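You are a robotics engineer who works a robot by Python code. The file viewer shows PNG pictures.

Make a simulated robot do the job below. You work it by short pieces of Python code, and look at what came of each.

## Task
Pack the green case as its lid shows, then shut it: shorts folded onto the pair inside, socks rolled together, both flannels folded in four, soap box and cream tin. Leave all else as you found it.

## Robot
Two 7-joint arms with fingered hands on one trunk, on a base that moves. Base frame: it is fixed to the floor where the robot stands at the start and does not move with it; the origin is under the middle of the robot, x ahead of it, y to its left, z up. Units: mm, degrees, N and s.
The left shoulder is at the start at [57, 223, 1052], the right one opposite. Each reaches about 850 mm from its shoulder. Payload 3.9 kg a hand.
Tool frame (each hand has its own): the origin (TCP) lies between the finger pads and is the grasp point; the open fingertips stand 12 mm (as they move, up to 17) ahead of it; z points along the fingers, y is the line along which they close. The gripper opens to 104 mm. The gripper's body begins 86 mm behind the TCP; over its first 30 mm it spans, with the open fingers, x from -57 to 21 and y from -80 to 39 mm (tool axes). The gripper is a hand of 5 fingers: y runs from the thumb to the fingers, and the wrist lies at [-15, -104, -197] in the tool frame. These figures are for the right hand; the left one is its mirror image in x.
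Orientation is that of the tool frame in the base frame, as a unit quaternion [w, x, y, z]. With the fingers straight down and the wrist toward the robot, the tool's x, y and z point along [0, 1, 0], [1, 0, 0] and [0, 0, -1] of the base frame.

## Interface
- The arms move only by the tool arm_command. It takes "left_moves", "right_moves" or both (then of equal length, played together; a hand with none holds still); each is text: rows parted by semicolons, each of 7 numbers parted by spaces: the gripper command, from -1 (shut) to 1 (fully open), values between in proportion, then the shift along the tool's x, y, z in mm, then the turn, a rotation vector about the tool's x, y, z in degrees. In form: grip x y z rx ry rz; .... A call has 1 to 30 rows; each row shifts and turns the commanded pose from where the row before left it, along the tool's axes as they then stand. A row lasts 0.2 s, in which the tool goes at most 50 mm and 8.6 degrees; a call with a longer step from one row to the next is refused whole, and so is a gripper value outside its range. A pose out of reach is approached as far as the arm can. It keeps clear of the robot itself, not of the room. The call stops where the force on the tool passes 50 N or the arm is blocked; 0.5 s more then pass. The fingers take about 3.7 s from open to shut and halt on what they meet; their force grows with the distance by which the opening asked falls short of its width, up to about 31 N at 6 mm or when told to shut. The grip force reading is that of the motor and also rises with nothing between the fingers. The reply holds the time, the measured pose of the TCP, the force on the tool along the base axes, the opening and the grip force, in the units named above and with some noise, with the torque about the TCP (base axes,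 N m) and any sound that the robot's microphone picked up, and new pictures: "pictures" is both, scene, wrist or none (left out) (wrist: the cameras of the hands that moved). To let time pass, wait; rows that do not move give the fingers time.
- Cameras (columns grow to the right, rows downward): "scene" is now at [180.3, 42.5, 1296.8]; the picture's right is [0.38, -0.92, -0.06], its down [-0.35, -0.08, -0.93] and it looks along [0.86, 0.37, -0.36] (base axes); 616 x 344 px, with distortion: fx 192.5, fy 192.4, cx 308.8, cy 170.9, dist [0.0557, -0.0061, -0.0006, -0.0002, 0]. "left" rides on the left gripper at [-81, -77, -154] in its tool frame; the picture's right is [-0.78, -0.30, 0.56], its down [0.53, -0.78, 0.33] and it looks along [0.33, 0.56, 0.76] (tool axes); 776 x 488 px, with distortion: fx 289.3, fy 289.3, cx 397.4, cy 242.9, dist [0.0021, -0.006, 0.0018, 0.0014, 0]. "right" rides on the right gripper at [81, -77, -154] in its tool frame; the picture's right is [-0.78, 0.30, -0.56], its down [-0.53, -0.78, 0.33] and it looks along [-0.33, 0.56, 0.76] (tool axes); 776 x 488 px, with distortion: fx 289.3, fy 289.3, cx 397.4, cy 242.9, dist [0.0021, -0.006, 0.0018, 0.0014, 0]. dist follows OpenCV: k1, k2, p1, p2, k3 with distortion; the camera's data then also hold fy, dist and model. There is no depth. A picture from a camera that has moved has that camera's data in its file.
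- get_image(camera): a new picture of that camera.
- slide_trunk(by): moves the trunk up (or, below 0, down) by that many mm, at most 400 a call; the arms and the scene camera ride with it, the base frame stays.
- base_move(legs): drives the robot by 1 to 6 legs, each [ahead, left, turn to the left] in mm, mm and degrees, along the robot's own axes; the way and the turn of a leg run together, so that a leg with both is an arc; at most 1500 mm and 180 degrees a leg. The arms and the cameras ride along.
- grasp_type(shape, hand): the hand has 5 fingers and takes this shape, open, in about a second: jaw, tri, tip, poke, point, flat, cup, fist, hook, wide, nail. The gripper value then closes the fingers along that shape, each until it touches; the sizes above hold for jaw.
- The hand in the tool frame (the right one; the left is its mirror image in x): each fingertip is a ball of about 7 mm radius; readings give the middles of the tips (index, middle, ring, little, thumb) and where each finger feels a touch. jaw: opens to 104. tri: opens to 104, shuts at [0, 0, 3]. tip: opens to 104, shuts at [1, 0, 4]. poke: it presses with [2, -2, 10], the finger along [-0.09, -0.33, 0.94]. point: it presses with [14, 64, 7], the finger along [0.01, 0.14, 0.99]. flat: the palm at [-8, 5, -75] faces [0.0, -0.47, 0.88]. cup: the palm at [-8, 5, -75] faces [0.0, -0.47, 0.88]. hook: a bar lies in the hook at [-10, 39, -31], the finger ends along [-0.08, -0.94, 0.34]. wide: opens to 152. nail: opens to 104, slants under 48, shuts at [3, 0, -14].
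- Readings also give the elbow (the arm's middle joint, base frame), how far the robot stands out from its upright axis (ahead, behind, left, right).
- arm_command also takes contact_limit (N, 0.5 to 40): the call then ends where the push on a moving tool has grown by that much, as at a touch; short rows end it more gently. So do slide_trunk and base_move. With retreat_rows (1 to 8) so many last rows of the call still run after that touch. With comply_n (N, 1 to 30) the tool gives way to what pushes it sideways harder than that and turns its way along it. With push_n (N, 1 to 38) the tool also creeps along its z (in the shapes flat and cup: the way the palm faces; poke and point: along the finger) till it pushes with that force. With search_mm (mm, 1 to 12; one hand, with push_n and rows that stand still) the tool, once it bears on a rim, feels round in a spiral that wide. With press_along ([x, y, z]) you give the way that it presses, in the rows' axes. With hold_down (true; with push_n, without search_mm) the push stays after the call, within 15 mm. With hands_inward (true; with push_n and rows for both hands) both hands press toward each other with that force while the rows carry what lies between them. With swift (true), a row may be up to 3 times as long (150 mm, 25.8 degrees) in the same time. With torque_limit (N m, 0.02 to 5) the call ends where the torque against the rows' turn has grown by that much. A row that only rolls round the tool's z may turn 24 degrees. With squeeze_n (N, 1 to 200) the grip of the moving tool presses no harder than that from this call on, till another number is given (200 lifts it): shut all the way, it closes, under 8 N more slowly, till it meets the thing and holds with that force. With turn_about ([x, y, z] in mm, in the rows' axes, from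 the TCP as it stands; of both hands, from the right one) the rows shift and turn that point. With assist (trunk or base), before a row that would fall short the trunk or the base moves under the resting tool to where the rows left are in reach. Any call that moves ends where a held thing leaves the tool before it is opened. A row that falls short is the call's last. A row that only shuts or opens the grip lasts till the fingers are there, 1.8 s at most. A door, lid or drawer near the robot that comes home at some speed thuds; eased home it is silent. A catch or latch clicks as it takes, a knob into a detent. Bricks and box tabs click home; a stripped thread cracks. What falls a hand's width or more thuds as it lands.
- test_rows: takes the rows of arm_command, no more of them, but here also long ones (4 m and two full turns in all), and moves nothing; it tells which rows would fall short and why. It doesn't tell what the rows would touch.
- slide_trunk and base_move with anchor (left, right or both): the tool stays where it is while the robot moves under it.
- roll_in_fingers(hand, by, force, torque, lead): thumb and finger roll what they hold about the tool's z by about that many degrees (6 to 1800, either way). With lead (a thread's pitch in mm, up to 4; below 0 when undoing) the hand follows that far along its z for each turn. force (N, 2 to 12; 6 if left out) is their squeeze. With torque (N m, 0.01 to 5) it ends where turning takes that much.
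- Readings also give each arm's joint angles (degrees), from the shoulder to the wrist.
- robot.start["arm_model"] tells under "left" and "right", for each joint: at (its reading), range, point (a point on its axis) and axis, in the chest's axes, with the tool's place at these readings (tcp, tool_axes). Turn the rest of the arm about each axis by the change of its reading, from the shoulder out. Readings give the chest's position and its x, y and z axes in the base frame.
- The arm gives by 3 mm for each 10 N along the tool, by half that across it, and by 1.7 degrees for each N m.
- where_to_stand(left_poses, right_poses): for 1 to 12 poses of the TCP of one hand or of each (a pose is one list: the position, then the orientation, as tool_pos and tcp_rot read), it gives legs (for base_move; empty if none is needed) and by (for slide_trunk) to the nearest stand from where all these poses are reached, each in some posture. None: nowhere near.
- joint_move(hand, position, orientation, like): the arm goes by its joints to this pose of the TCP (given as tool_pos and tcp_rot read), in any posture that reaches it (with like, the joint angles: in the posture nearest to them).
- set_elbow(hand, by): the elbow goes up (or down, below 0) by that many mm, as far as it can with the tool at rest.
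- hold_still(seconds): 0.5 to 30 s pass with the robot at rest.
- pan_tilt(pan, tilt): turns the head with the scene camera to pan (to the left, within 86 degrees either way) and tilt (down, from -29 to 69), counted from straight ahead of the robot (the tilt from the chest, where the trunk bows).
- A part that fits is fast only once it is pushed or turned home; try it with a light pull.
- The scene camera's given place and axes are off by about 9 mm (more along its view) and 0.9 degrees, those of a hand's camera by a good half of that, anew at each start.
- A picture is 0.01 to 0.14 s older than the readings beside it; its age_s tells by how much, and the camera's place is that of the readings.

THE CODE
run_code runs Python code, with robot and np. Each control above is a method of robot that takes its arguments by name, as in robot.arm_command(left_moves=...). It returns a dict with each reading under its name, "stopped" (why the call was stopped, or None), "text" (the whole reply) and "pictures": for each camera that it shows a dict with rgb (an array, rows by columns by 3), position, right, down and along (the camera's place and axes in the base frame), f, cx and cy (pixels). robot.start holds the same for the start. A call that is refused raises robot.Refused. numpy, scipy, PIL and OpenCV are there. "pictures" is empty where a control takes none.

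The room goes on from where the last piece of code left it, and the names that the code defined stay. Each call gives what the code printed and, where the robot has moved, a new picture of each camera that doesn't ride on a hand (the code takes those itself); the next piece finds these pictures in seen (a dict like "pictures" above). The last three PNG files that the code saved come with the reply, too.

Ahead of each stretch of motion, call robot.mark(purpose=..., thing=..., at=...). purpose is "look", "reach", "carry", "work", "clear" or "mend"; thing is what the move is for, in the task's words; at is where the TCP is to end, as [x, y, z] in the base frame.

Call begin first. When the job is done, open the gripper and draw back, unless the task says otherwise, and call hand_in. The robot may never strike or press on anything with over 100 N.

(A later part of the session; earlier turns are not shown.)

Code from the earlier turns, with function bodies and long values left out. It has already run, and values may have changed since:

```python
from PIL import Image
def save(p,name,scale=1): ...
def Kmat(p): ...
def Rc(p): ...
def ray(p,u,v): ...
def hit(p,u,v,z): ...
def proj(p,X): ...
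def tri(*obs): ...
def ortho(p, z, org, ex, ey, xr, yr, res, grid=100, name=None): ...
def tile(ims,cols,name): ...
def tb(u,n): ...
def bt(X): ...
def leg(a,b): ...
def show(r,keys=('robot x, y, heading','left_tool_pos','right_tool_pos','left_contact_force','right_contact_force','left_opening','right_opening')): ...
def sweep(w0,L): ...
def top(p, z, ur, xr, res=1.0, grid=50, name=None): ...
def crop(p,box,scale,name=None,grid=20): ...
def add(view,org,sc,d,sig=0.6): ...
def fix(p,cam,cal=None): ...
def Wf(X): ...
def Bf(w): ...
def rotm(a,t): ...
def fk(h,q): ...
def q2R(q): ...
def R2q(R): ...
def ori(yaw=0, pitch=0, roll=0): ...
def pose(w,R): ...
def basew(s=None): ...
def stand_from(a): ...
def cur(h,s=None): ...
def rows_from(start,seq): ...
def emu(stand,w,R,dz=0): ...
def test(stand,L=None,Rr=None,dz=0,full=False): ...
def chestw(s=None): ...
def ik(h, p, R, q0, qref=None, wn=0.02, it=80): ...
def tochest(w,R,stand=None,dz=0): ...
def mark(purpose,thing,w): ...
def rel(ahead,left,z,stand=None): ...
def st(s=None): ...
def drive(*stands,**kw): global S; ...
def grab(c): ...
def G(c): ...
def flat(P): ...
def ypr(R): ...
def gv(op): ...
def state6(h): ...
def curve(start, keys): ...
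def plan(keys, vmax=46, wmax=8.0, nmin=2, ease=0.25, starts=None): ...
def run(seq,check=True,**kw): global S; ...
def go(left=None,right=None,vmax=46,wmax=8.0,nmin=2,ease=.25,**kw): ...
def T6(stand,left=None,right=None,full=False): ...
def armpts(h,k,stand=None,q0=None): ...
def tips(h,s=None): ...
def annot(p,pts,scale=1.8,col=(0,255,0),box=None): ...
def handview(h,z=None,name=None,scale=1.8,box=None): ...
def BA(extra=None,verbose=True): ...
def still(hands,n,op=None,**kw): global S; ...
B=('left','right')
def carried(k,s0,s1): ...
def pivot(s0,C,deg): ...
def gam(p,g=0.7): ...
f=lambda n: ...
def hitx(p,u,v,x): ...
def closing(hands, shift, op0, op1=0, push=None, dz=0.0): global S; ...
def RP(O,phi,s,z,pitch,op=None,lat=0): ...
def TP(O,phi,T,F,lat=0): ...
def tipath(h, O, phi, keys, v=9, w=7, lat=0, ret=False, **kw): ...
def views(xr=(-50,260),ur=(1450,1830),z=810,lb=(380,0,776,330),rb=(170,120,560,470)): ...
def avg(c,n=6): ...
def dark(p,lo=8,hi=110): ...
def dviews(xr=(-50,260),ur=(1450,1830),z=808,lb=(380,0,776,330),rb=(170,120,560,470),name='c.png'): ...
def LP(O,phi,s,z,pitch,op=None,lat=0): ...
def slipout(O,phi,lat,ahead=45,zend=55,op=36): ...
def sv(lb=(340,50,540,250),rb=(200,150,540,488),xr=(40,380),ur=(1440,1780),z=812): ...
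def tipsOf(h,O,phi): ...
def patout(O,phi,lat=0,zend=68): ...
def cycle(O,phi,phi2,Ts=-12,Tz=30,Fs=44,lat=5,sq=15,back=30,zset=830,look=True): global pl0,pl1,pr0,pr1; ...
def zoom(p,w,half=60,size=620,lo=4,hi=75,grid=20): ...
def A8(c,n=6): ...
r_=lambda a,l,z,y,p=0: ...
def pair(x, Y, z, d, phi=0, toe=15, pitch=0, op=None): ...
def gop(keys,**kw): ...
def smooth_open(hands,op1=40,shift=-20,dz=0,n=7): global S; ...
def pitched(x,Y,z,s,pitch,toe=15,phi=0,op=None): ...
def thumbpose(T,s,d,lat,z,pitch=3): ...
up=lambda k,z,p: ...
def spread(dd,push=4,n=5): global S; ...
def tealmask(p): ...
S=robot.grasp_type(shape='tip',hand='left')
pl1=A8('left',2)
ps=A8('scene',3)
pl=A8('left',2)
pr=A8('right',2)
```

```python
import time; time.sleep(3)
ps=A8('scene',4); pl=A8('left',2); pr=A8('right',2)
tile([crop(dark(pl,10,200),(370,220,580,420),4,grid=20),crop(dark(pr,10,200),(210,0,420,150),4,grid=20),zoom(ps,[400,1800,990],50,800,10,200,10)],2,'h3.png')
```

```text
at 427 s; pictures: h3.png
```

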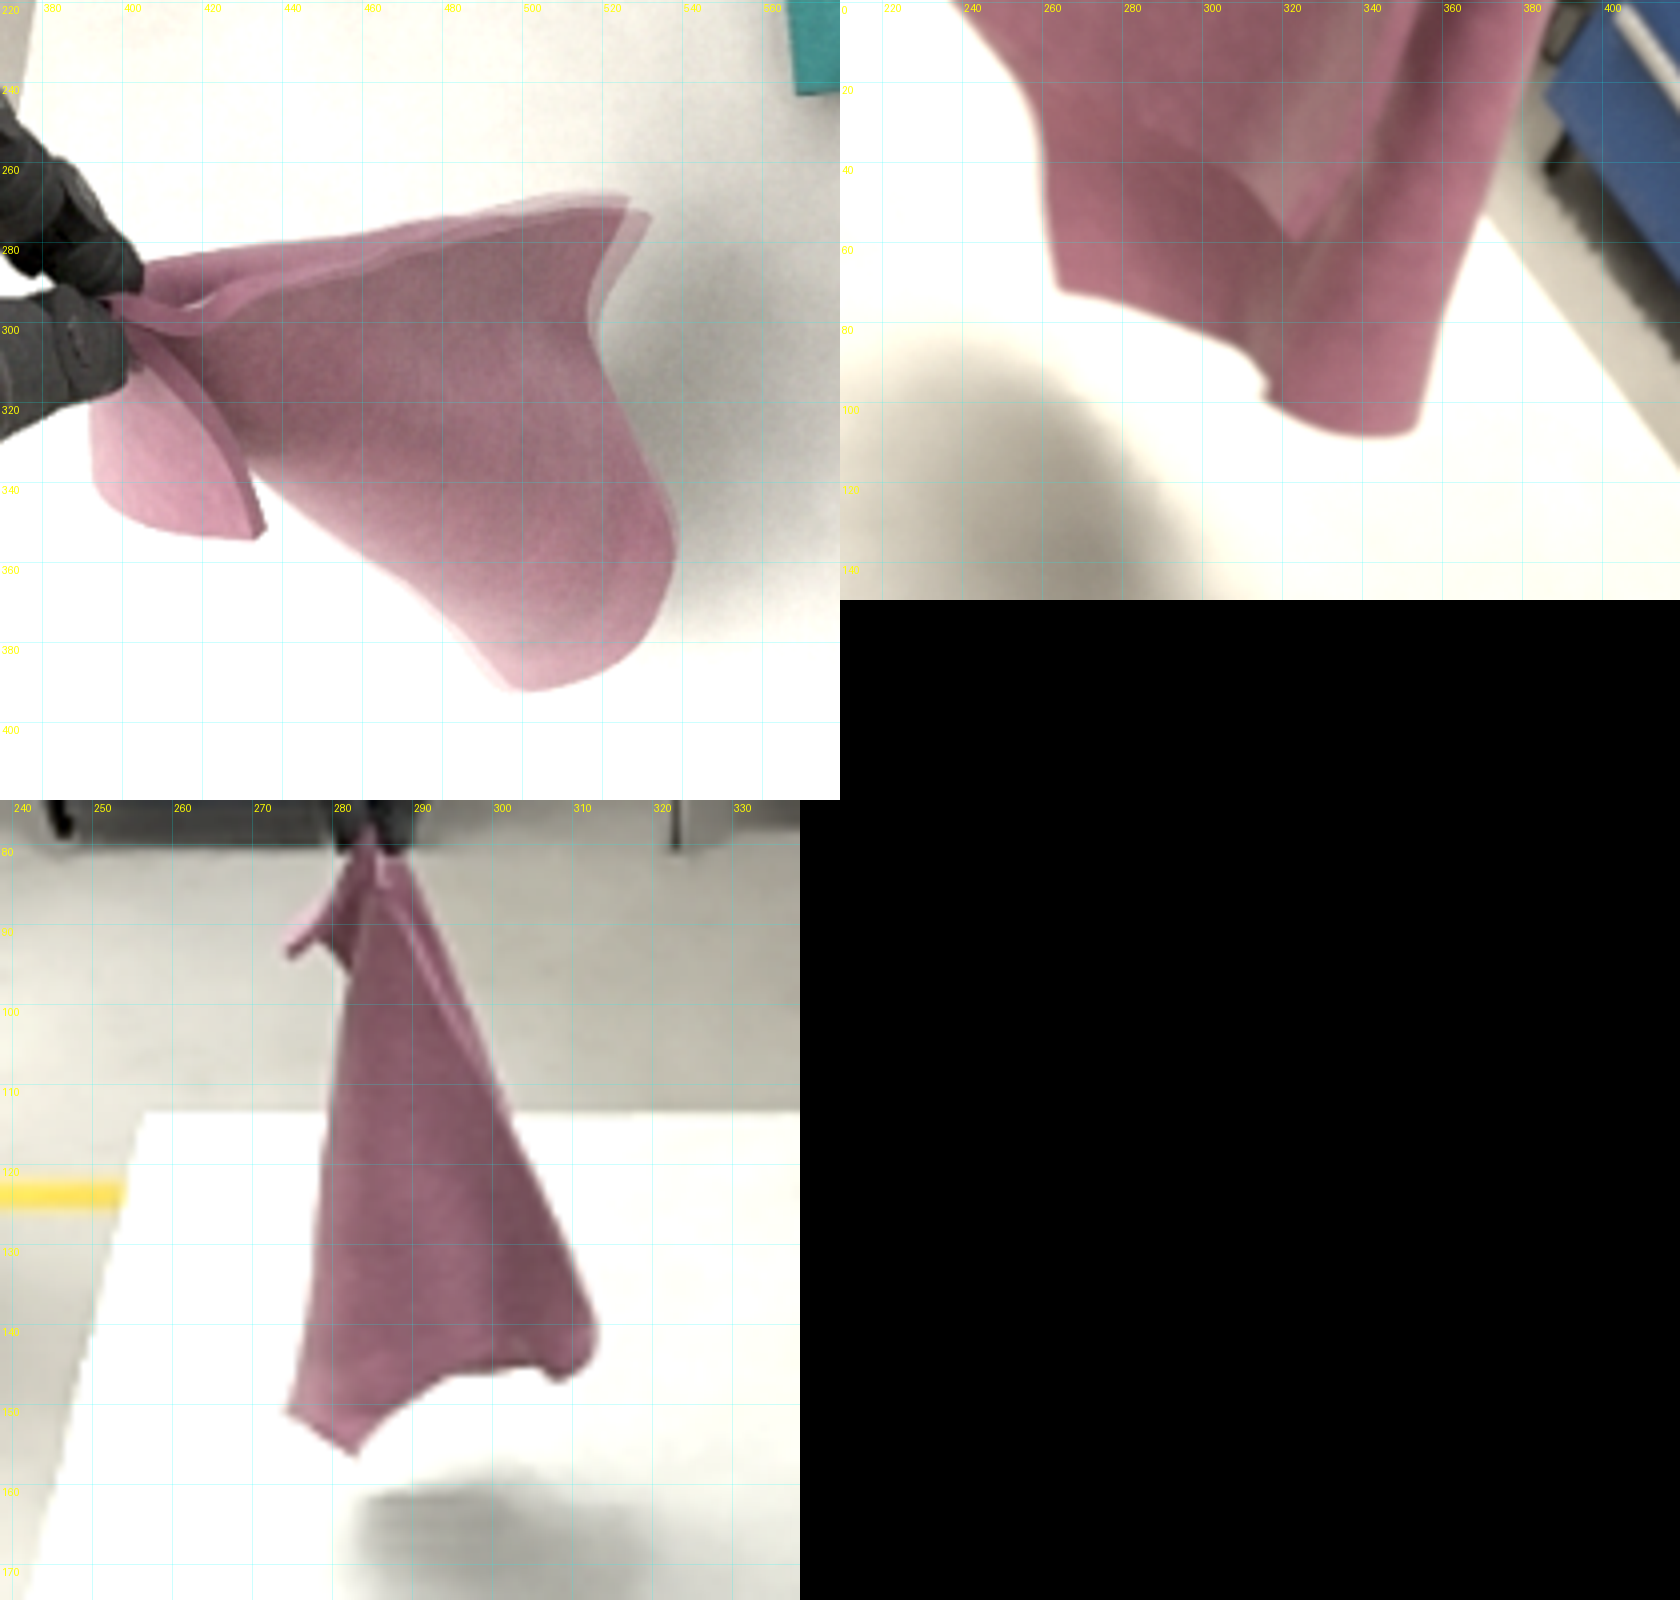

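```python
mark('work','pink flannel',[465,1850,860])
r=go(left=[[290,1815,1152,-60,0,0],[215,1828,1135,-60,0,0],[250,1832,1095,-60,0,0],[360,1842,975,-60,0,0],[465,1850,860,-60,0,5]],vmax=36); st()
ps=A8('scene',6); pl=A8('left',3); pr=A8('right',3)
tile([Image.fromarray(pl['rgb']),Image.fromarray(pr['rgb'])],2,'h2.png')
tile([top(dark(p,5,220),804,(1640,1980),(150,510),0.55,20) for p in (ps,pl,pr)],3,'t3.png')
```

```text
t 431.0 stopped: None base [-171.6 1735.7   -0.1] chest [-195.3 1734.7 1192. ] trunk [-307.0, 85.0]
  left [ 464.7 1850.5  859.1] ypr [-60.1   0.1   4.8] F [-0.1 -0.  -0.3] open 0.0 gf 30.8 q [65, 20, -57, 52, 76, -60, -42] elb [ 128. 2053. 1060.]
  right [ 247.2 1575.8  954.5] ypr [18.3  4.9 -1.5] F [-0.  -0.1  0.1] open 36.2 gf 0.1 q [62, 56, -67, 132, 42, -75, 55] elb [  20. 1251. 1102.]
  + left joints allow a turn about the tool's z of : [20.0, -140.0]
  + stops so far : 1
at 431 s; pictures: scene, h2.png, t3.png
```

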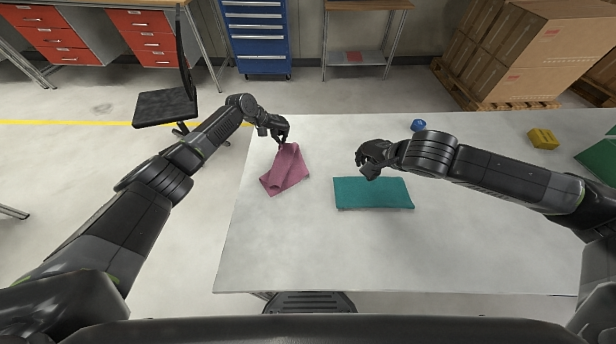

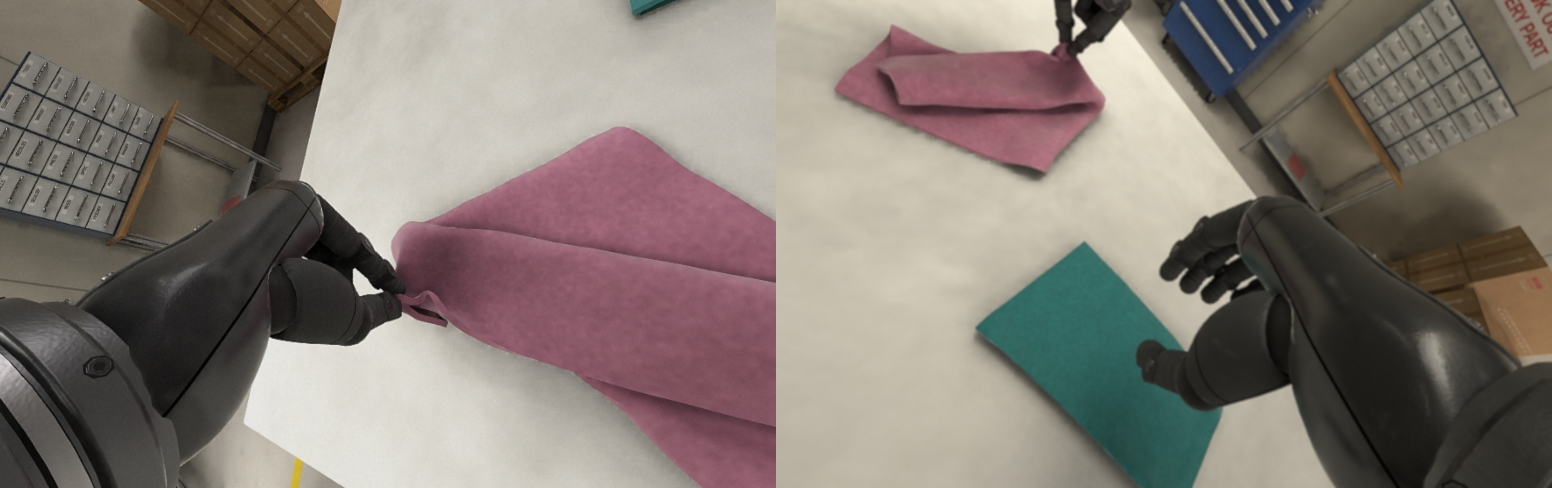

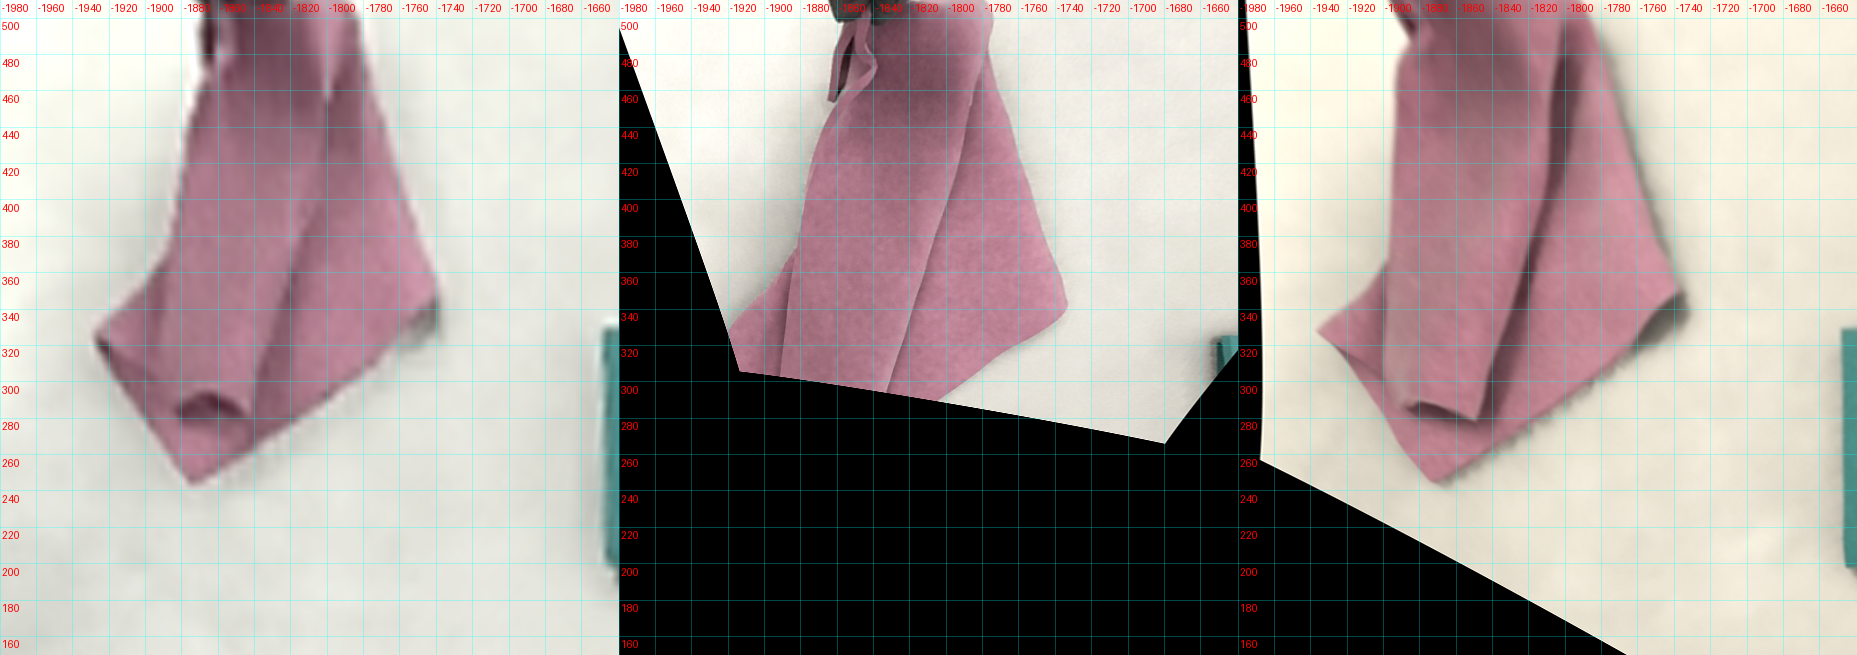

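```python
ps=A8('scene',16); pl=A8('left',8); pr=A8('right',12)
tile([crop(dark(pl,30,170),(380,110,776,488),2.3,grid=20),crop(dark(pr,30,170),(45,10,345,190),3.0,grid=20),crop(dark(ps,30,170),(252,132,318,202),12,grid=10),crop(dark(pl,30,170),(380,250,520,390),6,grid=20)],2,'h3.png')
```

```text
at 431 s; pictures: h3.png
```

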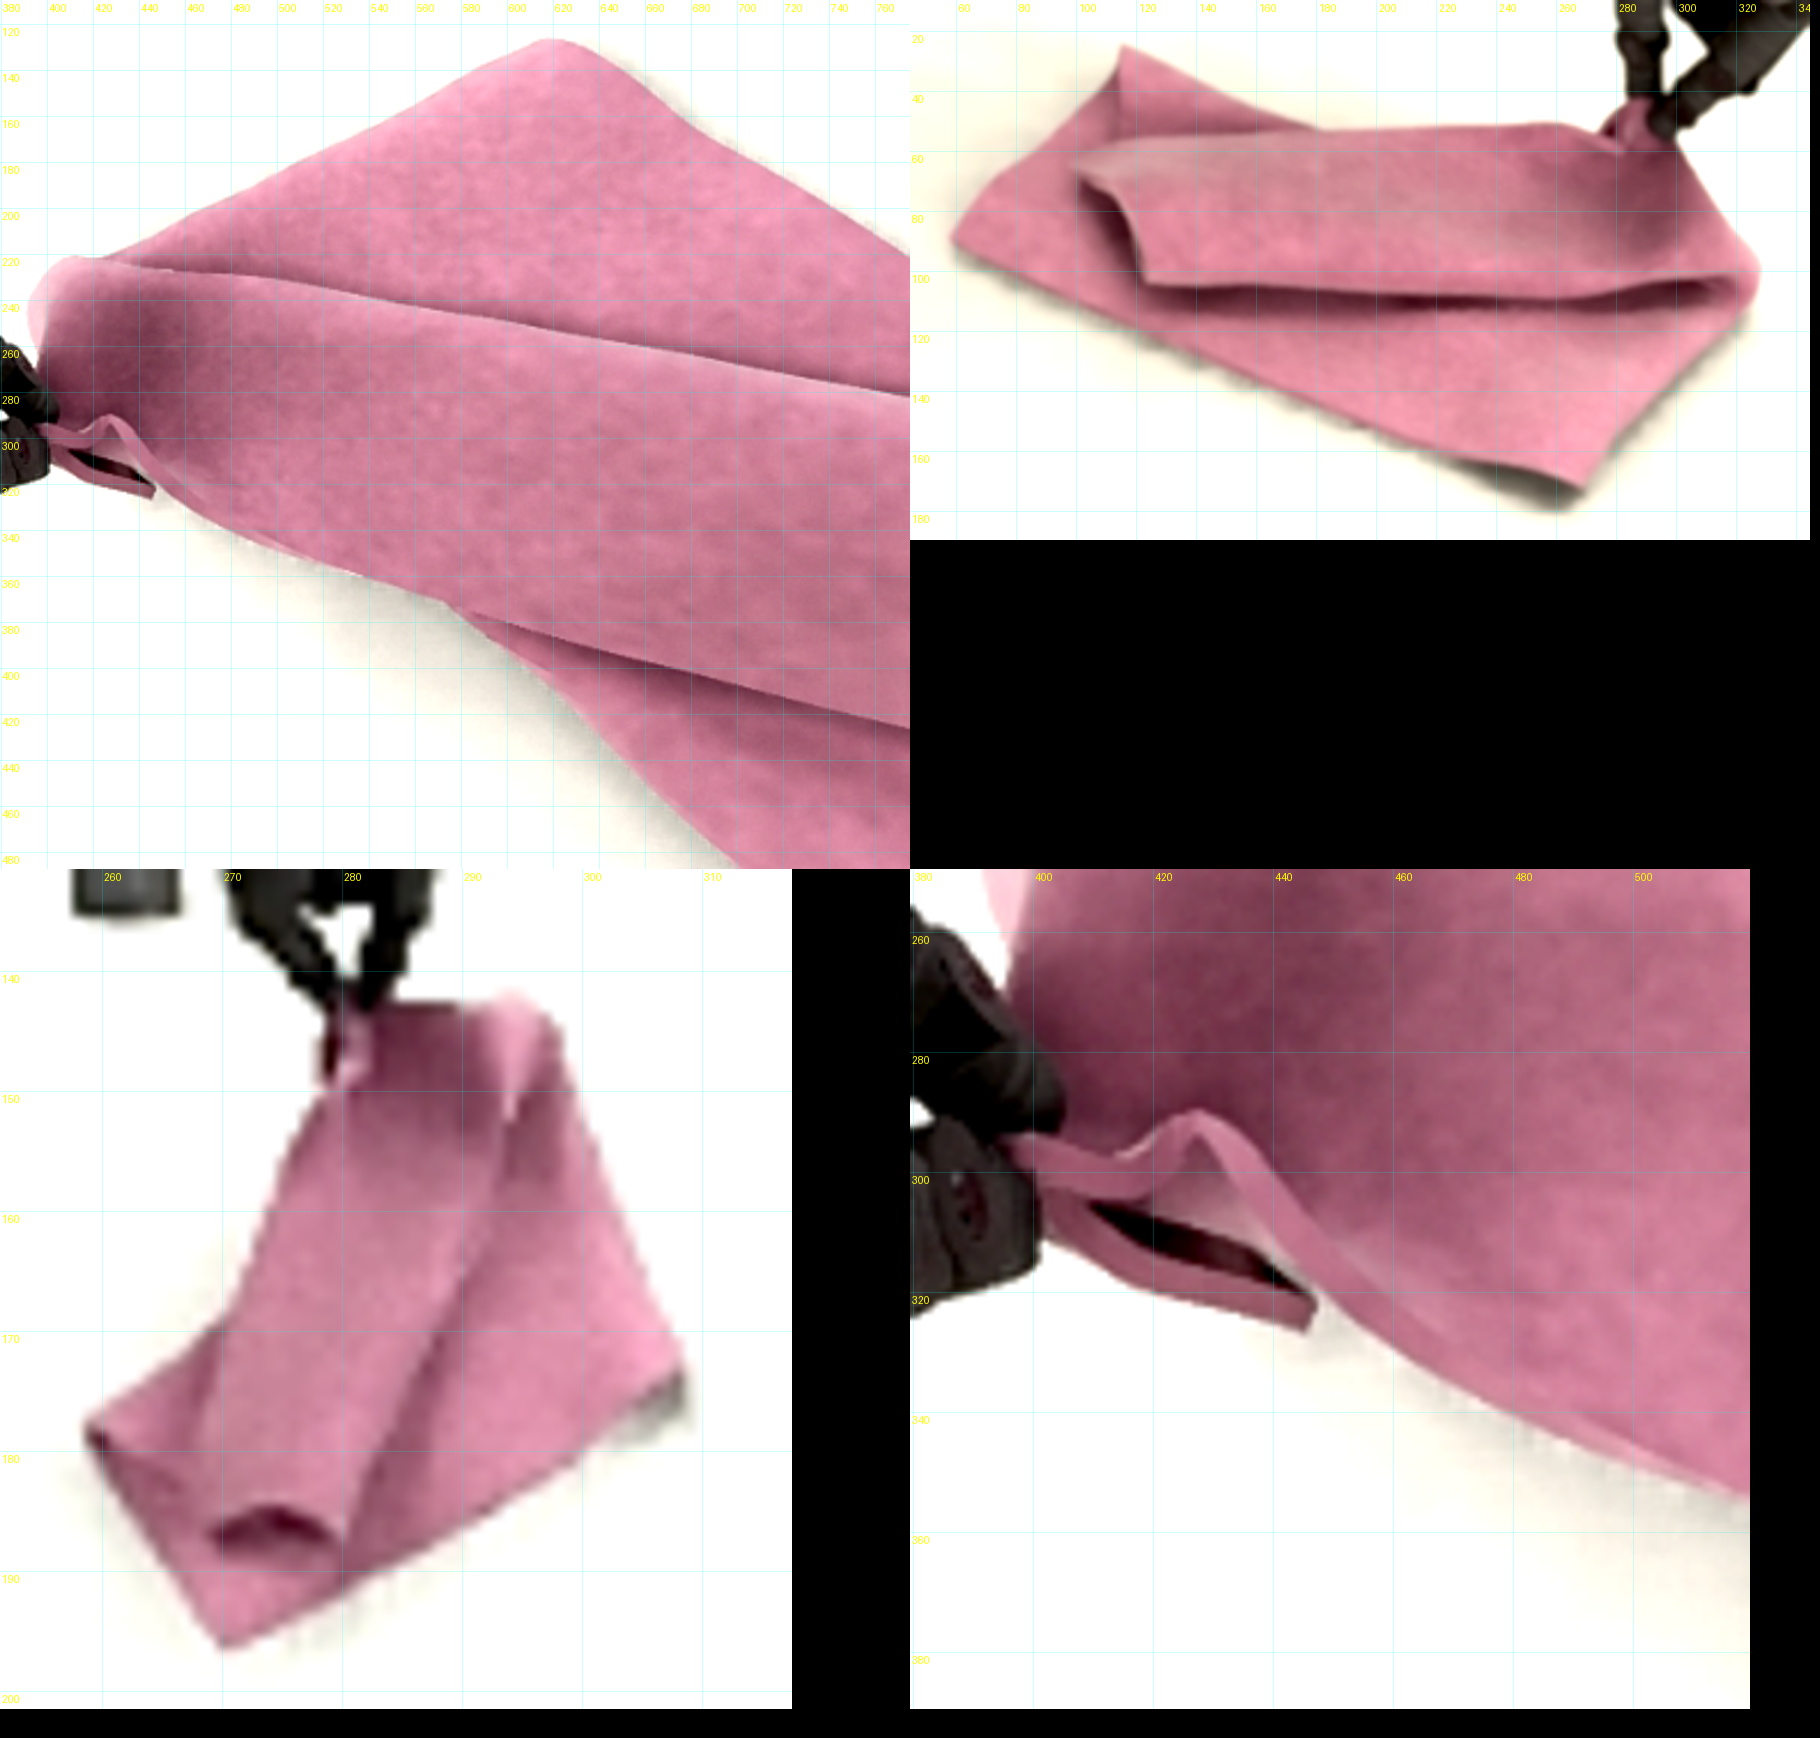

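```python
mark('reach','pink flannel',[298,1876,824])
r=go(right=[[250,1730,945,55,0,-12,36],[266,1862,888,86,0,-24,36]],vmax=40); st()
ps=A8('scene',6); pl=A8('left',3); pr2=A8('right',6)
tile([zoom(pr2,[300,1875,815],130,900,20,190,20),top(dark(pr2,20,190),812,(1790,1950),(220,380),0.18,10)],2,'z2.png')
```

```text
t 434.6 stopped: None base [-171.6 1735.7   -0.1] chest [-194.6 1736.3 1192.1] trunk [-307.0, 85.0]
  left [ 465.1 1852.   859.3] ypr [-60.1   0.1   4.8] F [-0.  -0.1 -0.4] open 0.0 gf 31.0 q [65, 20, -57, 53, 76, -60, -42] elb [ 128. 2054. 1060.]
  right [ 265.7 1861.9  888.7] ypr [ 86.1  -0.3 -23.9] F [-0.3  0.1 -0.1] open 35.1 gf 0.1 q [70, 12, -86, 98, 46, -54, -2] elb [ 146. 1463. 1074.]
  + right joints allow a turn about the tool's z of : [110.0, -120.0]
  + stops so far : 1
at 435 s; pictures: scene, z2.png
```

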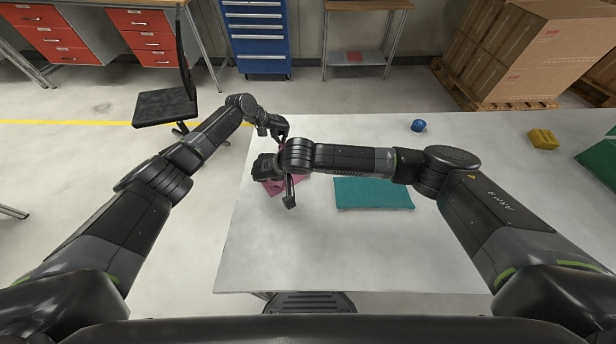

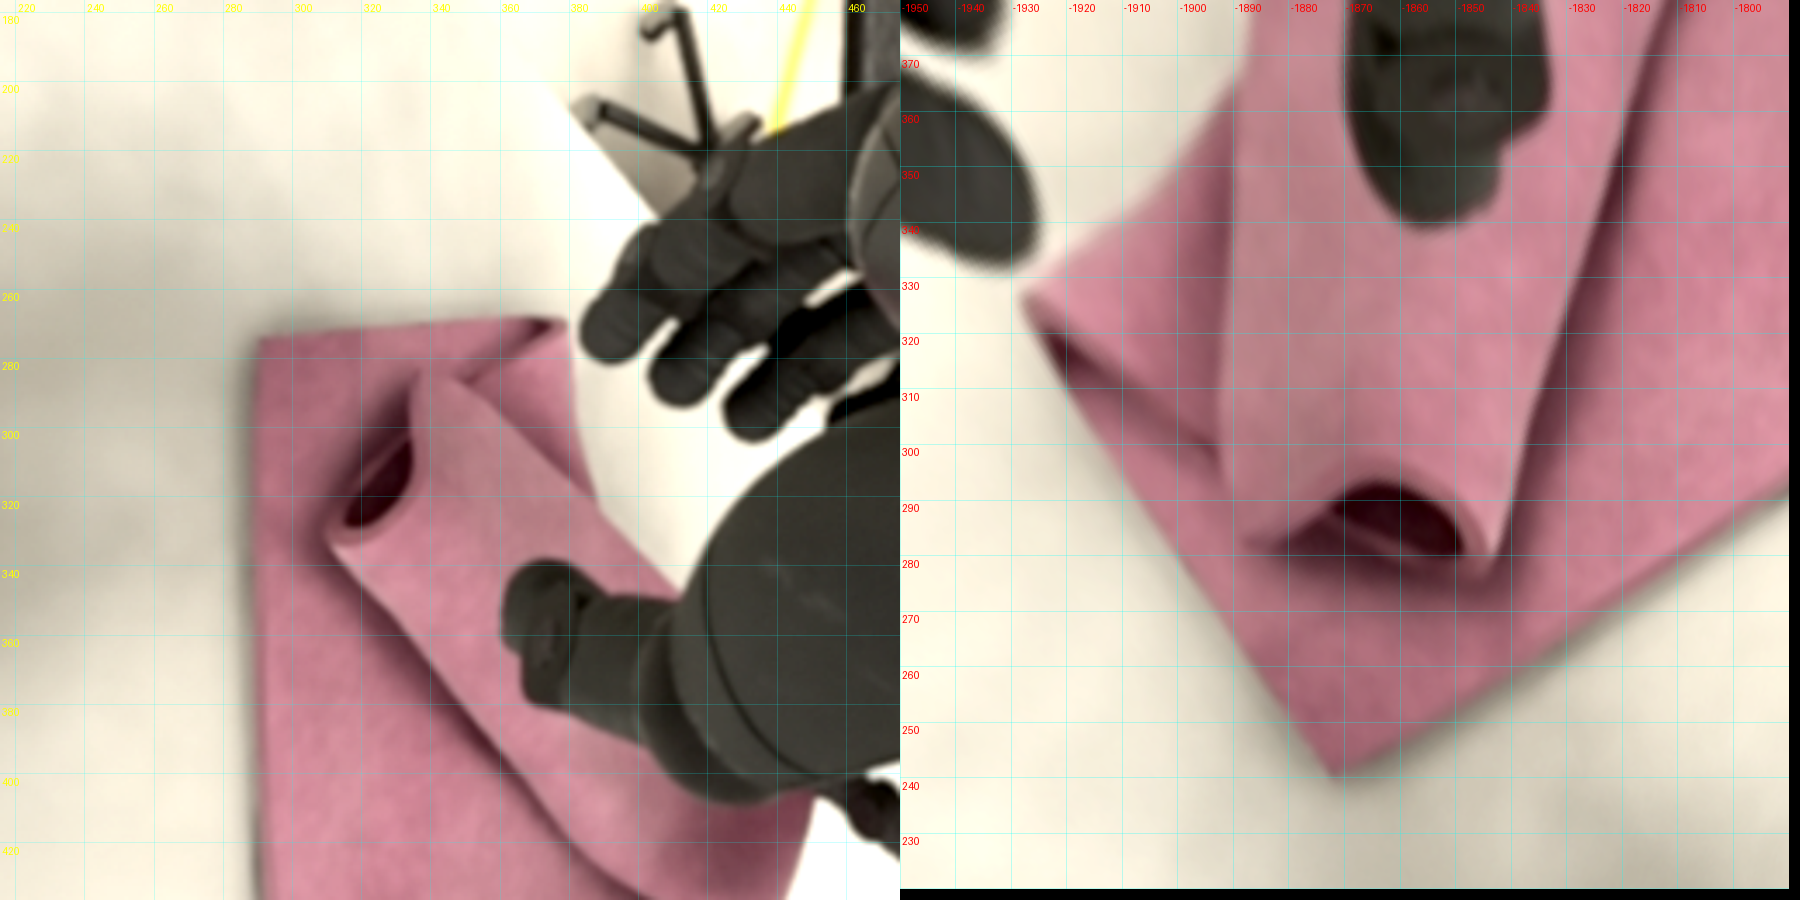

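```python
r=go(right=[[287,1873,848,88,0,-22,31],[297,1876,821.5,88,0,-20,31]],vmax=22); st()
p1=A8('right',2)
still(('right',),1,op=0); st()
p2=A8('right',3); pl=A8('left',2)
tile([zoom(p1,[297,1876,818],110,800,20,190,20),zoom(p2,[297,1876,818],110,800,20,190,20)],2,'z3.png')
L=[[430,1900,930,-70,0,0],[350,1920,1065,-80,0,0],[385,1920,1040,-80,0,0],[170,1920,835,-80,0,0]]
R=[[270,1800,930,88,0,-10],[350,1730,1065,85,0,0],[385,1730,1040,85,0,0],[170,1730,835,85,0,0]]
print(T6(None,L,R,True))
```

```text
t 436.0 stopped: None base [-171.6 1735.7   -0.1] chest [-194.8 1736.3 1192.4] trunk [-307.0, 85.0]
  left [ 465.  1852.1  859.4] ypr [-60.1   0.1   4.8] F [-0.3  0.1 -0.5] open 0.0 gf 31.1 q [65, 20, -57, 53, 76, -60, -42] elb [ 128. 2053. 1061.]
  right [ 296.9 1877.   822.1] ypr [ 88.    0.2 -20. ] F [-0.1  0.2  1.6] open 29.7 gf 0.0 q [67, 8, -90, 81, 55, -43, -15] elb [ 141. 1489. 1056.]
  + right joints allow a turn about the tool's z of : [100.0, -80.0]
  + stops so far : 1
t 438.1 stopped: None base [-171.6 1735.7   -0.1] chest [-194.8 1736.2 1192.4] trunk [-307.0, 85.0]
  left [ 465.  1851.8  859.3] ypr [-60.1   0.1   4.8] F [-0.4  0.1 -0.4] open 0.0 gf 31.2 q [65, 20, -57, 52, 76, -60, -42] elb [ 128. 2053. 1061.]
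  right [ 297.1 1876.9  822.5] ypr [ 88.    0.3 -20.1] F [0.7 0.1 3. ] open 0.0 gf 31.2 q [67, 8, -90, 81, 55, -43, -15] elb [ 141. 1489. 1056.]
  + left_mean force : [0.23, 0.09, -0.45]
  + right_mean force : [-0.05, -0.16, 2.27]
  + right joints allow a turn about the tool's z of : [100.0, -80.0]
  + stops so far : 1
every row is in reach
at 438 s; pictures: scene, z3.png
```

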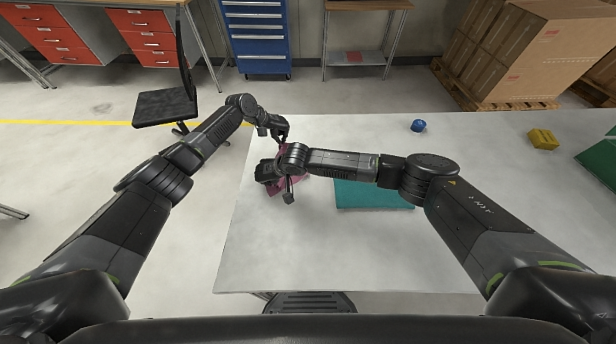

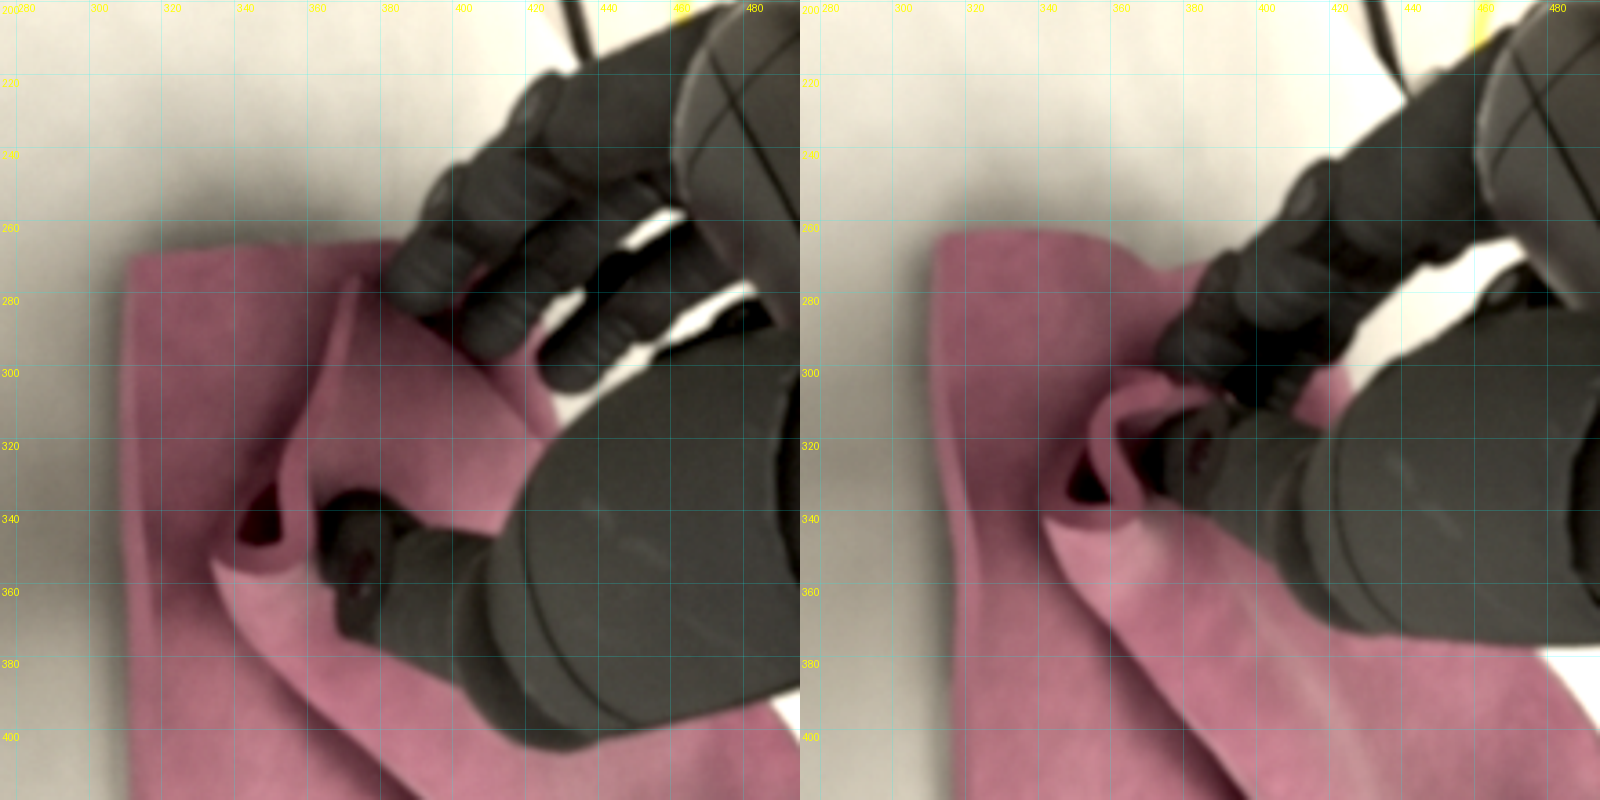

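```python
mark('work','pink flannel',[375,1826,1082])
r=go(left=[[462,1865,888,-62,0,4],[432,1905,962,-70,0,0],[375,1920,1082,-82,0,0]],right=[[290,1860,872,88,0,-17],[292,1787,958,88,0,-8],[375,1732,1082,85,0,0]],vmax=36); st()
time.sleep(1.5)
ps=A8('scene',3); pl=A8('left',2); pr=A8('right',2)
tile([Image.fromarray(pl['rgb']),Image.fromarray(pr['rgb']),zoom(ps,[375,1826,960],60,760,10,200,10)],2,'h2.png')
```

```text
t 441.1 stopped: None base [-171.6 1735.7   -0.1] chest [-194.1 1736.2 1191.1] trunk [-307.0, 85.0]
  left [ 374.3 1916.  1083.3] ypr [-81.9   0.3   0. ] F [ 1.3 -9.3 -0.8] open 0.0 gf 31.3 q [81, 34, -50, 70, 97, -93, -47] elb [ 120. 2128. 1150.]
  right [ 372.7 1735.5 1083.3] ypr [85.4  0.6  0.2] F [-1.2  9.4 -0.1] open 0.0 gf 31.0 q [90, 17, -69, 65, 103, -78, -38] elb [ 162. 1434. 1191.]
  + left joints allow a turn about the tool's z of : [40.0, -210.0]
  + right joints allow a turn about the tool's z of : [180.0, -40.0]
  + stops so far : 1
at 443 s; pictures: scene, h2.png
```

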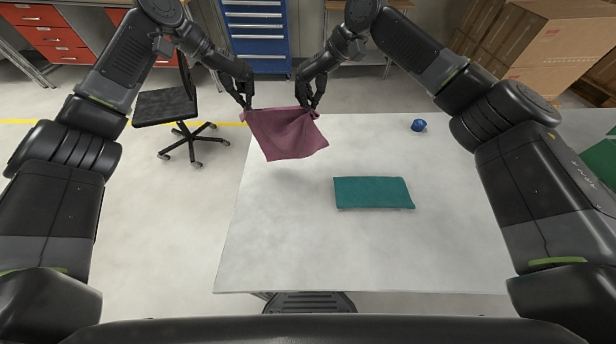

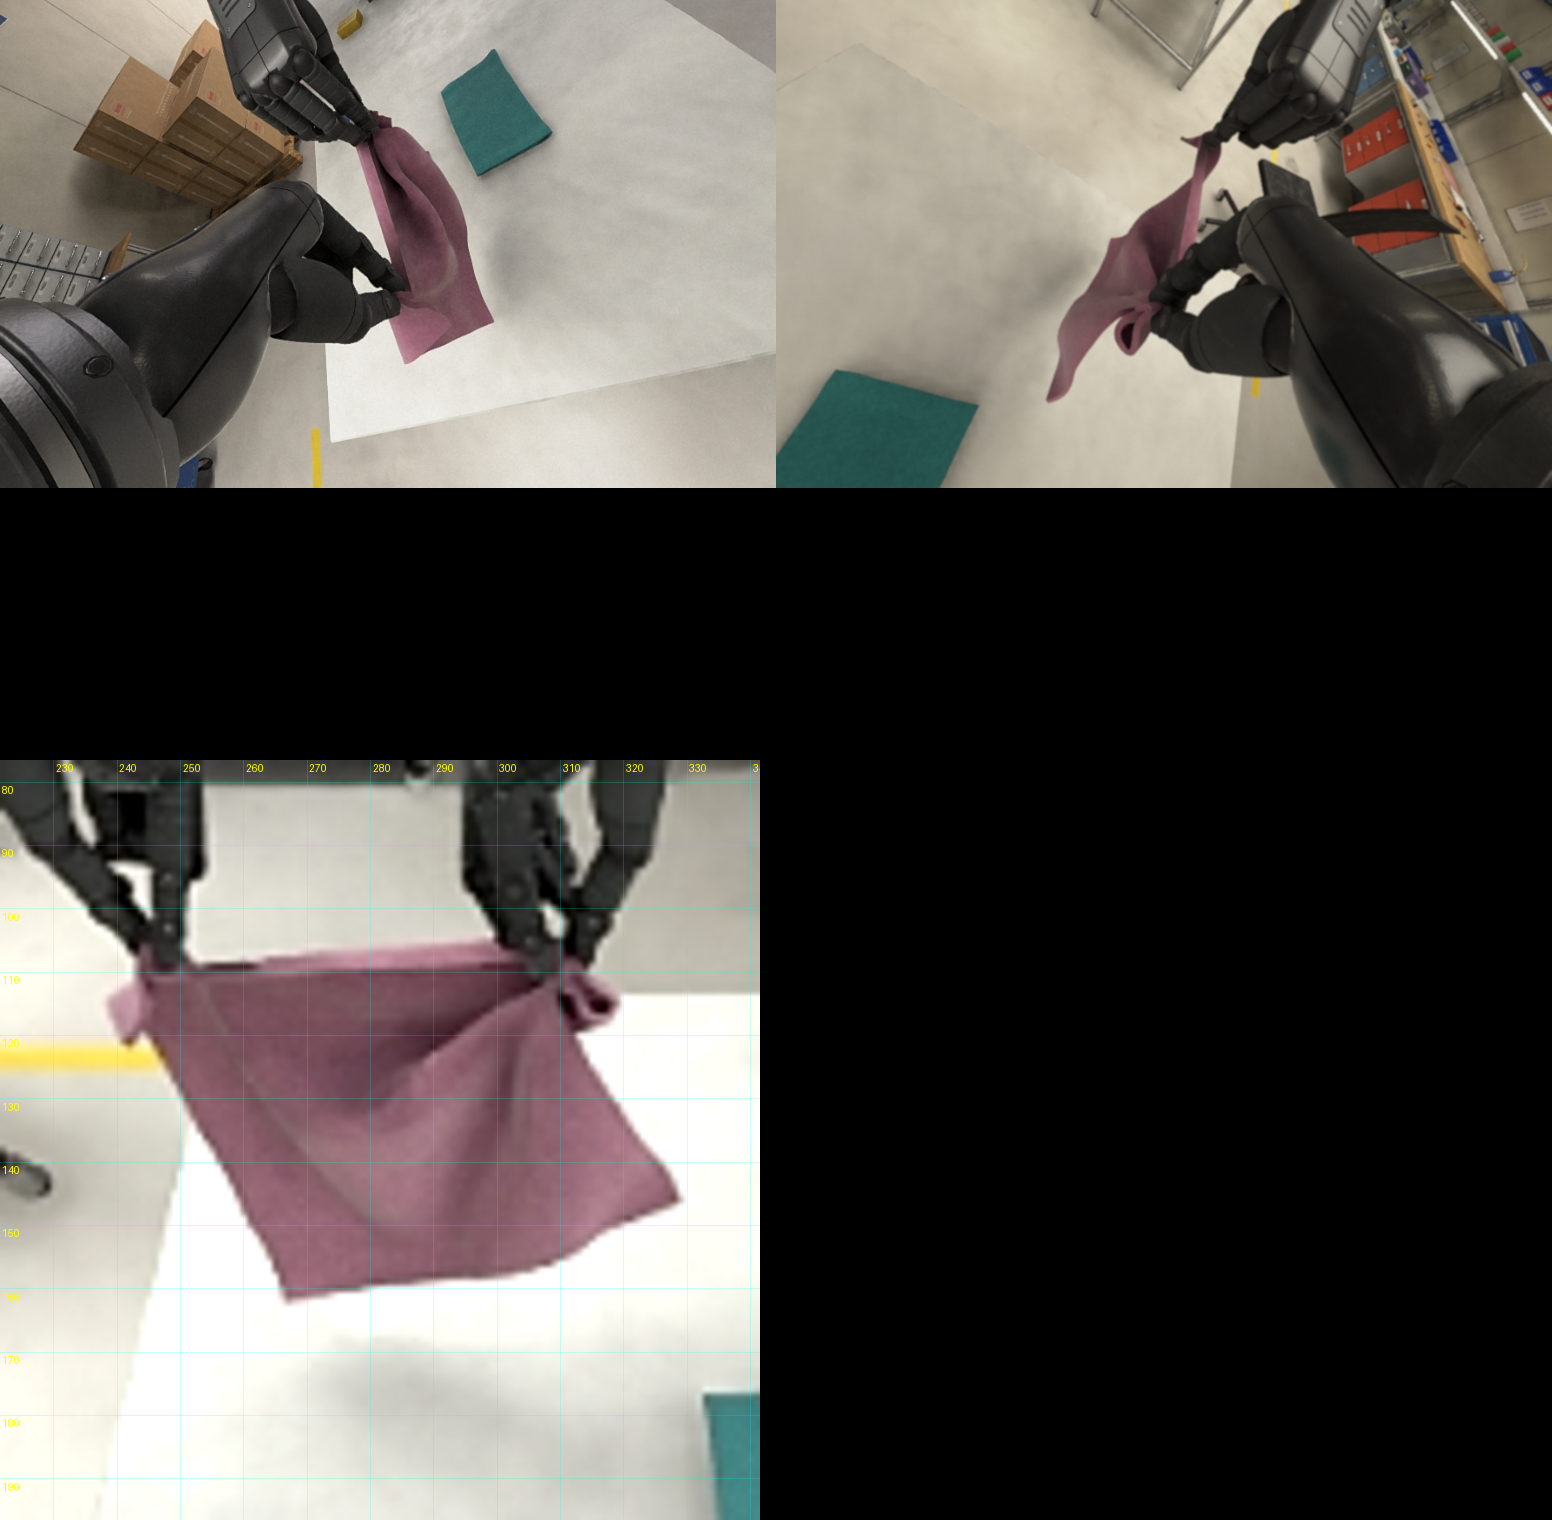

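```python
for obs in ([(ps,267,162),(pl,494,322),(pr,334,239)],[(ps,329,146),(pl,429,151),(pr,272,401)]):
    X,e=tri(*obs); print(Wf(X).round(),e.round(1))
```

```text
[ 379. 1899.  833.] [0.5 0.4 0.8]
[ 361. 1672.  938.] [1.4 1.9 2.8]
at 443 s; pictures: none, as the robot has not moved
```

```python
mark('work','pink flannel',[205,1815,832])
kL=[[405,1900,1078,-82,0,0],[398,1899,1046,-82,0,0],[300,1899,945,-82,0,0],[225,1899,868,-82,0,0],[183,1899,830,-82,0,0]]
kR=[[405,1735,1030,85,0,0],[398,1735,992,85,0,0],[302,1735,895,85,0,0],[250,1735,846,85,0,0],[228,1735,828,85,0,0]]
r=go(left=kL,right=kR,vmax=36); st()
ps=A8('scene',6); pl=A8('left',2); pr=A8('right',2)
tile([Image.fromarray(pl['rgb']),Image.fromarray(pr['rgb'])],2,'h2.png')
tile([top(dark(p,5,220),804,(1640,1990),(120,470),0.56,20) for p in (ps,pl,pr)],3,'t3.png')
```

```text
t 446.5 stopped: None base [-171.6 1735.7   -0.1] chest [-196.2 1736.3 1192.2] trunk [-307.0, 85.0]
  left [ 184.  1901.2  830.9] ypr [-81.9   0.2   0.2] F [ 3.7 -7.8 -0.3] open 0.0 gf 31.2 q [38, 56, -54, 113, 83, -60, -40] elb [ -32. 2220. 1039.]
  right [ 228.7 1732.9  829.2] ypr [84.8  0.   0.2] F [-2.2  8.3  3.5] open 0.0 gf 31.0 q [64, 32, -84, 99, 80, -50, -23] elb [ 101. 1356. 1060.]
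  + left joints allow a turn about the tool's z of : [170.0, -120.0]
  + right joints allow a turn about the tool's z of : [110.0, -160.0]
  + stops so far : 1
at 447 s; pictures: scene, h2.png, t3.png
```

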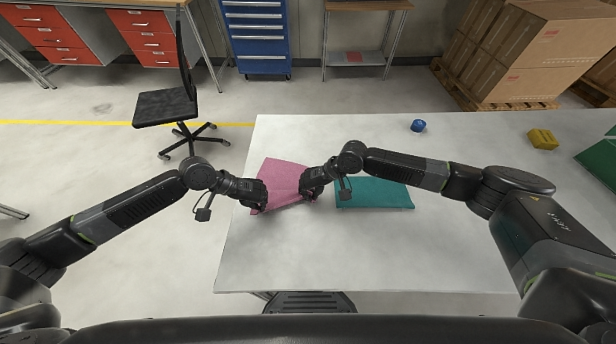

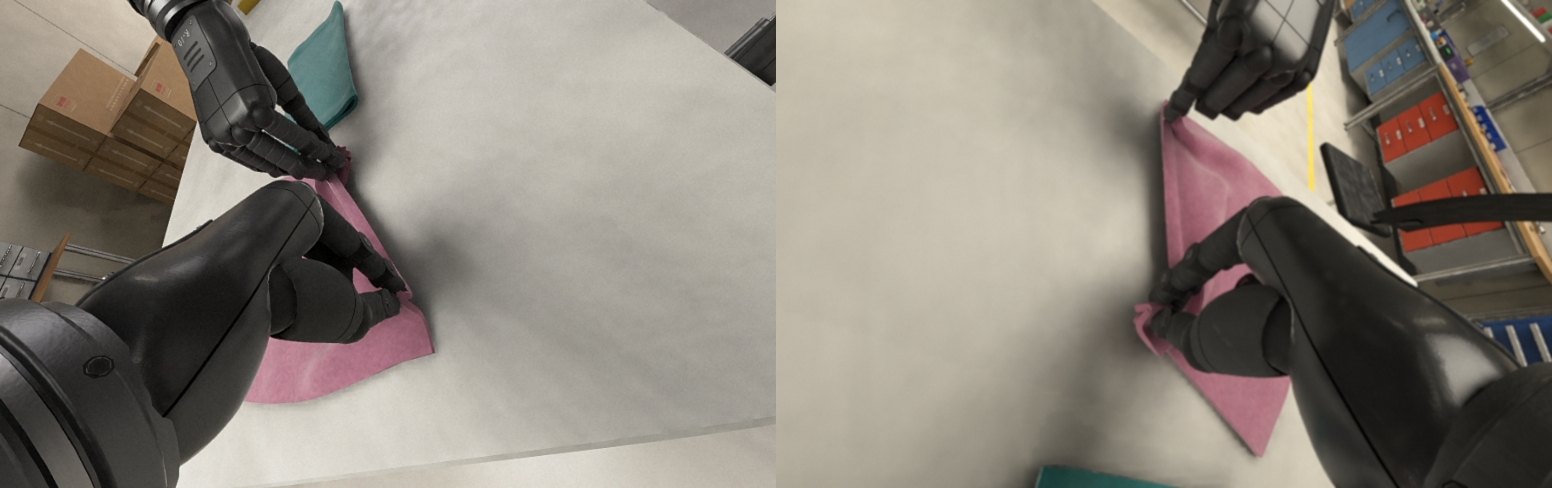

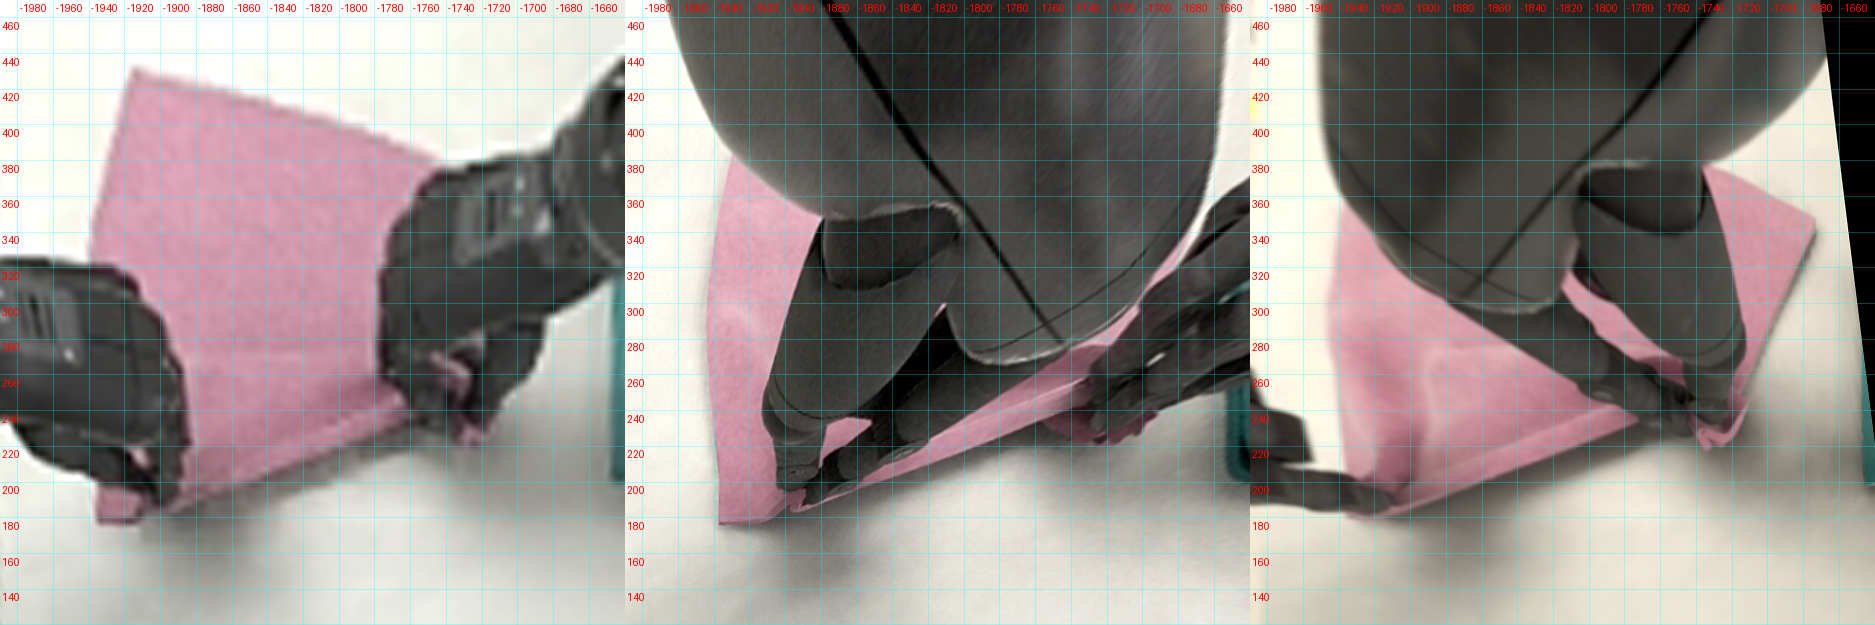

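```python
mark('clear','pink flannel',[270,1815,930])
smooth_open(B,26,6,-7,4)
r=go(left=[[186,1902,872,-78,0,0,38],[270,1945,940,-30,0,0,38]],right=[[230,1733,872,80,0,0,38],[260,1690,940,18,0,0,38]],vmax=36); st()
ps=A8('scene',6); pl=A8('left',3); pr=A8('right',3)
tile([Image.fromarray(pl['rgb']),Image.fromarray(pr['rgb'])],2,'h2.png')
tile([top(dark(p,5,220),804,(1640,1990),(120,470),0.56,20) for p in (ps,pl,pr)],3,'t3.png')
```

```text
t 451.4 stopped: None base [-171.6 1735.7   -0.1] chest [-196.1 1736.3 1192.4] trunk [-307.0, 85.0]
  left [ 269.9 1944.5  939.9] ypr [-30.    0.1  -0.2] F [ 0.3  0.1 -0.3] open 35.1 gf 0.0 q [48, 58, -48, 120, 59, -69, 22] elb [ -13. 2228. 1073.]
  right [ 259.7 1690.1  940.2] ypr [18.1 -0.   0.1] F [0.2 0.1 0.3] open 39.2 gf 0.2 q [70, 34, -76, 120, 42, -84, 64] elb [ 109. 1349. 1092.]
  + left joints allow a turn about the tool's z of : [190.0, -130.0]
  + right joints allow a turn about the tool's z of : [110.0, -220.0]
  + stops so far : 1
at 451 s; pictures: scene, h2.png, t3.png
```

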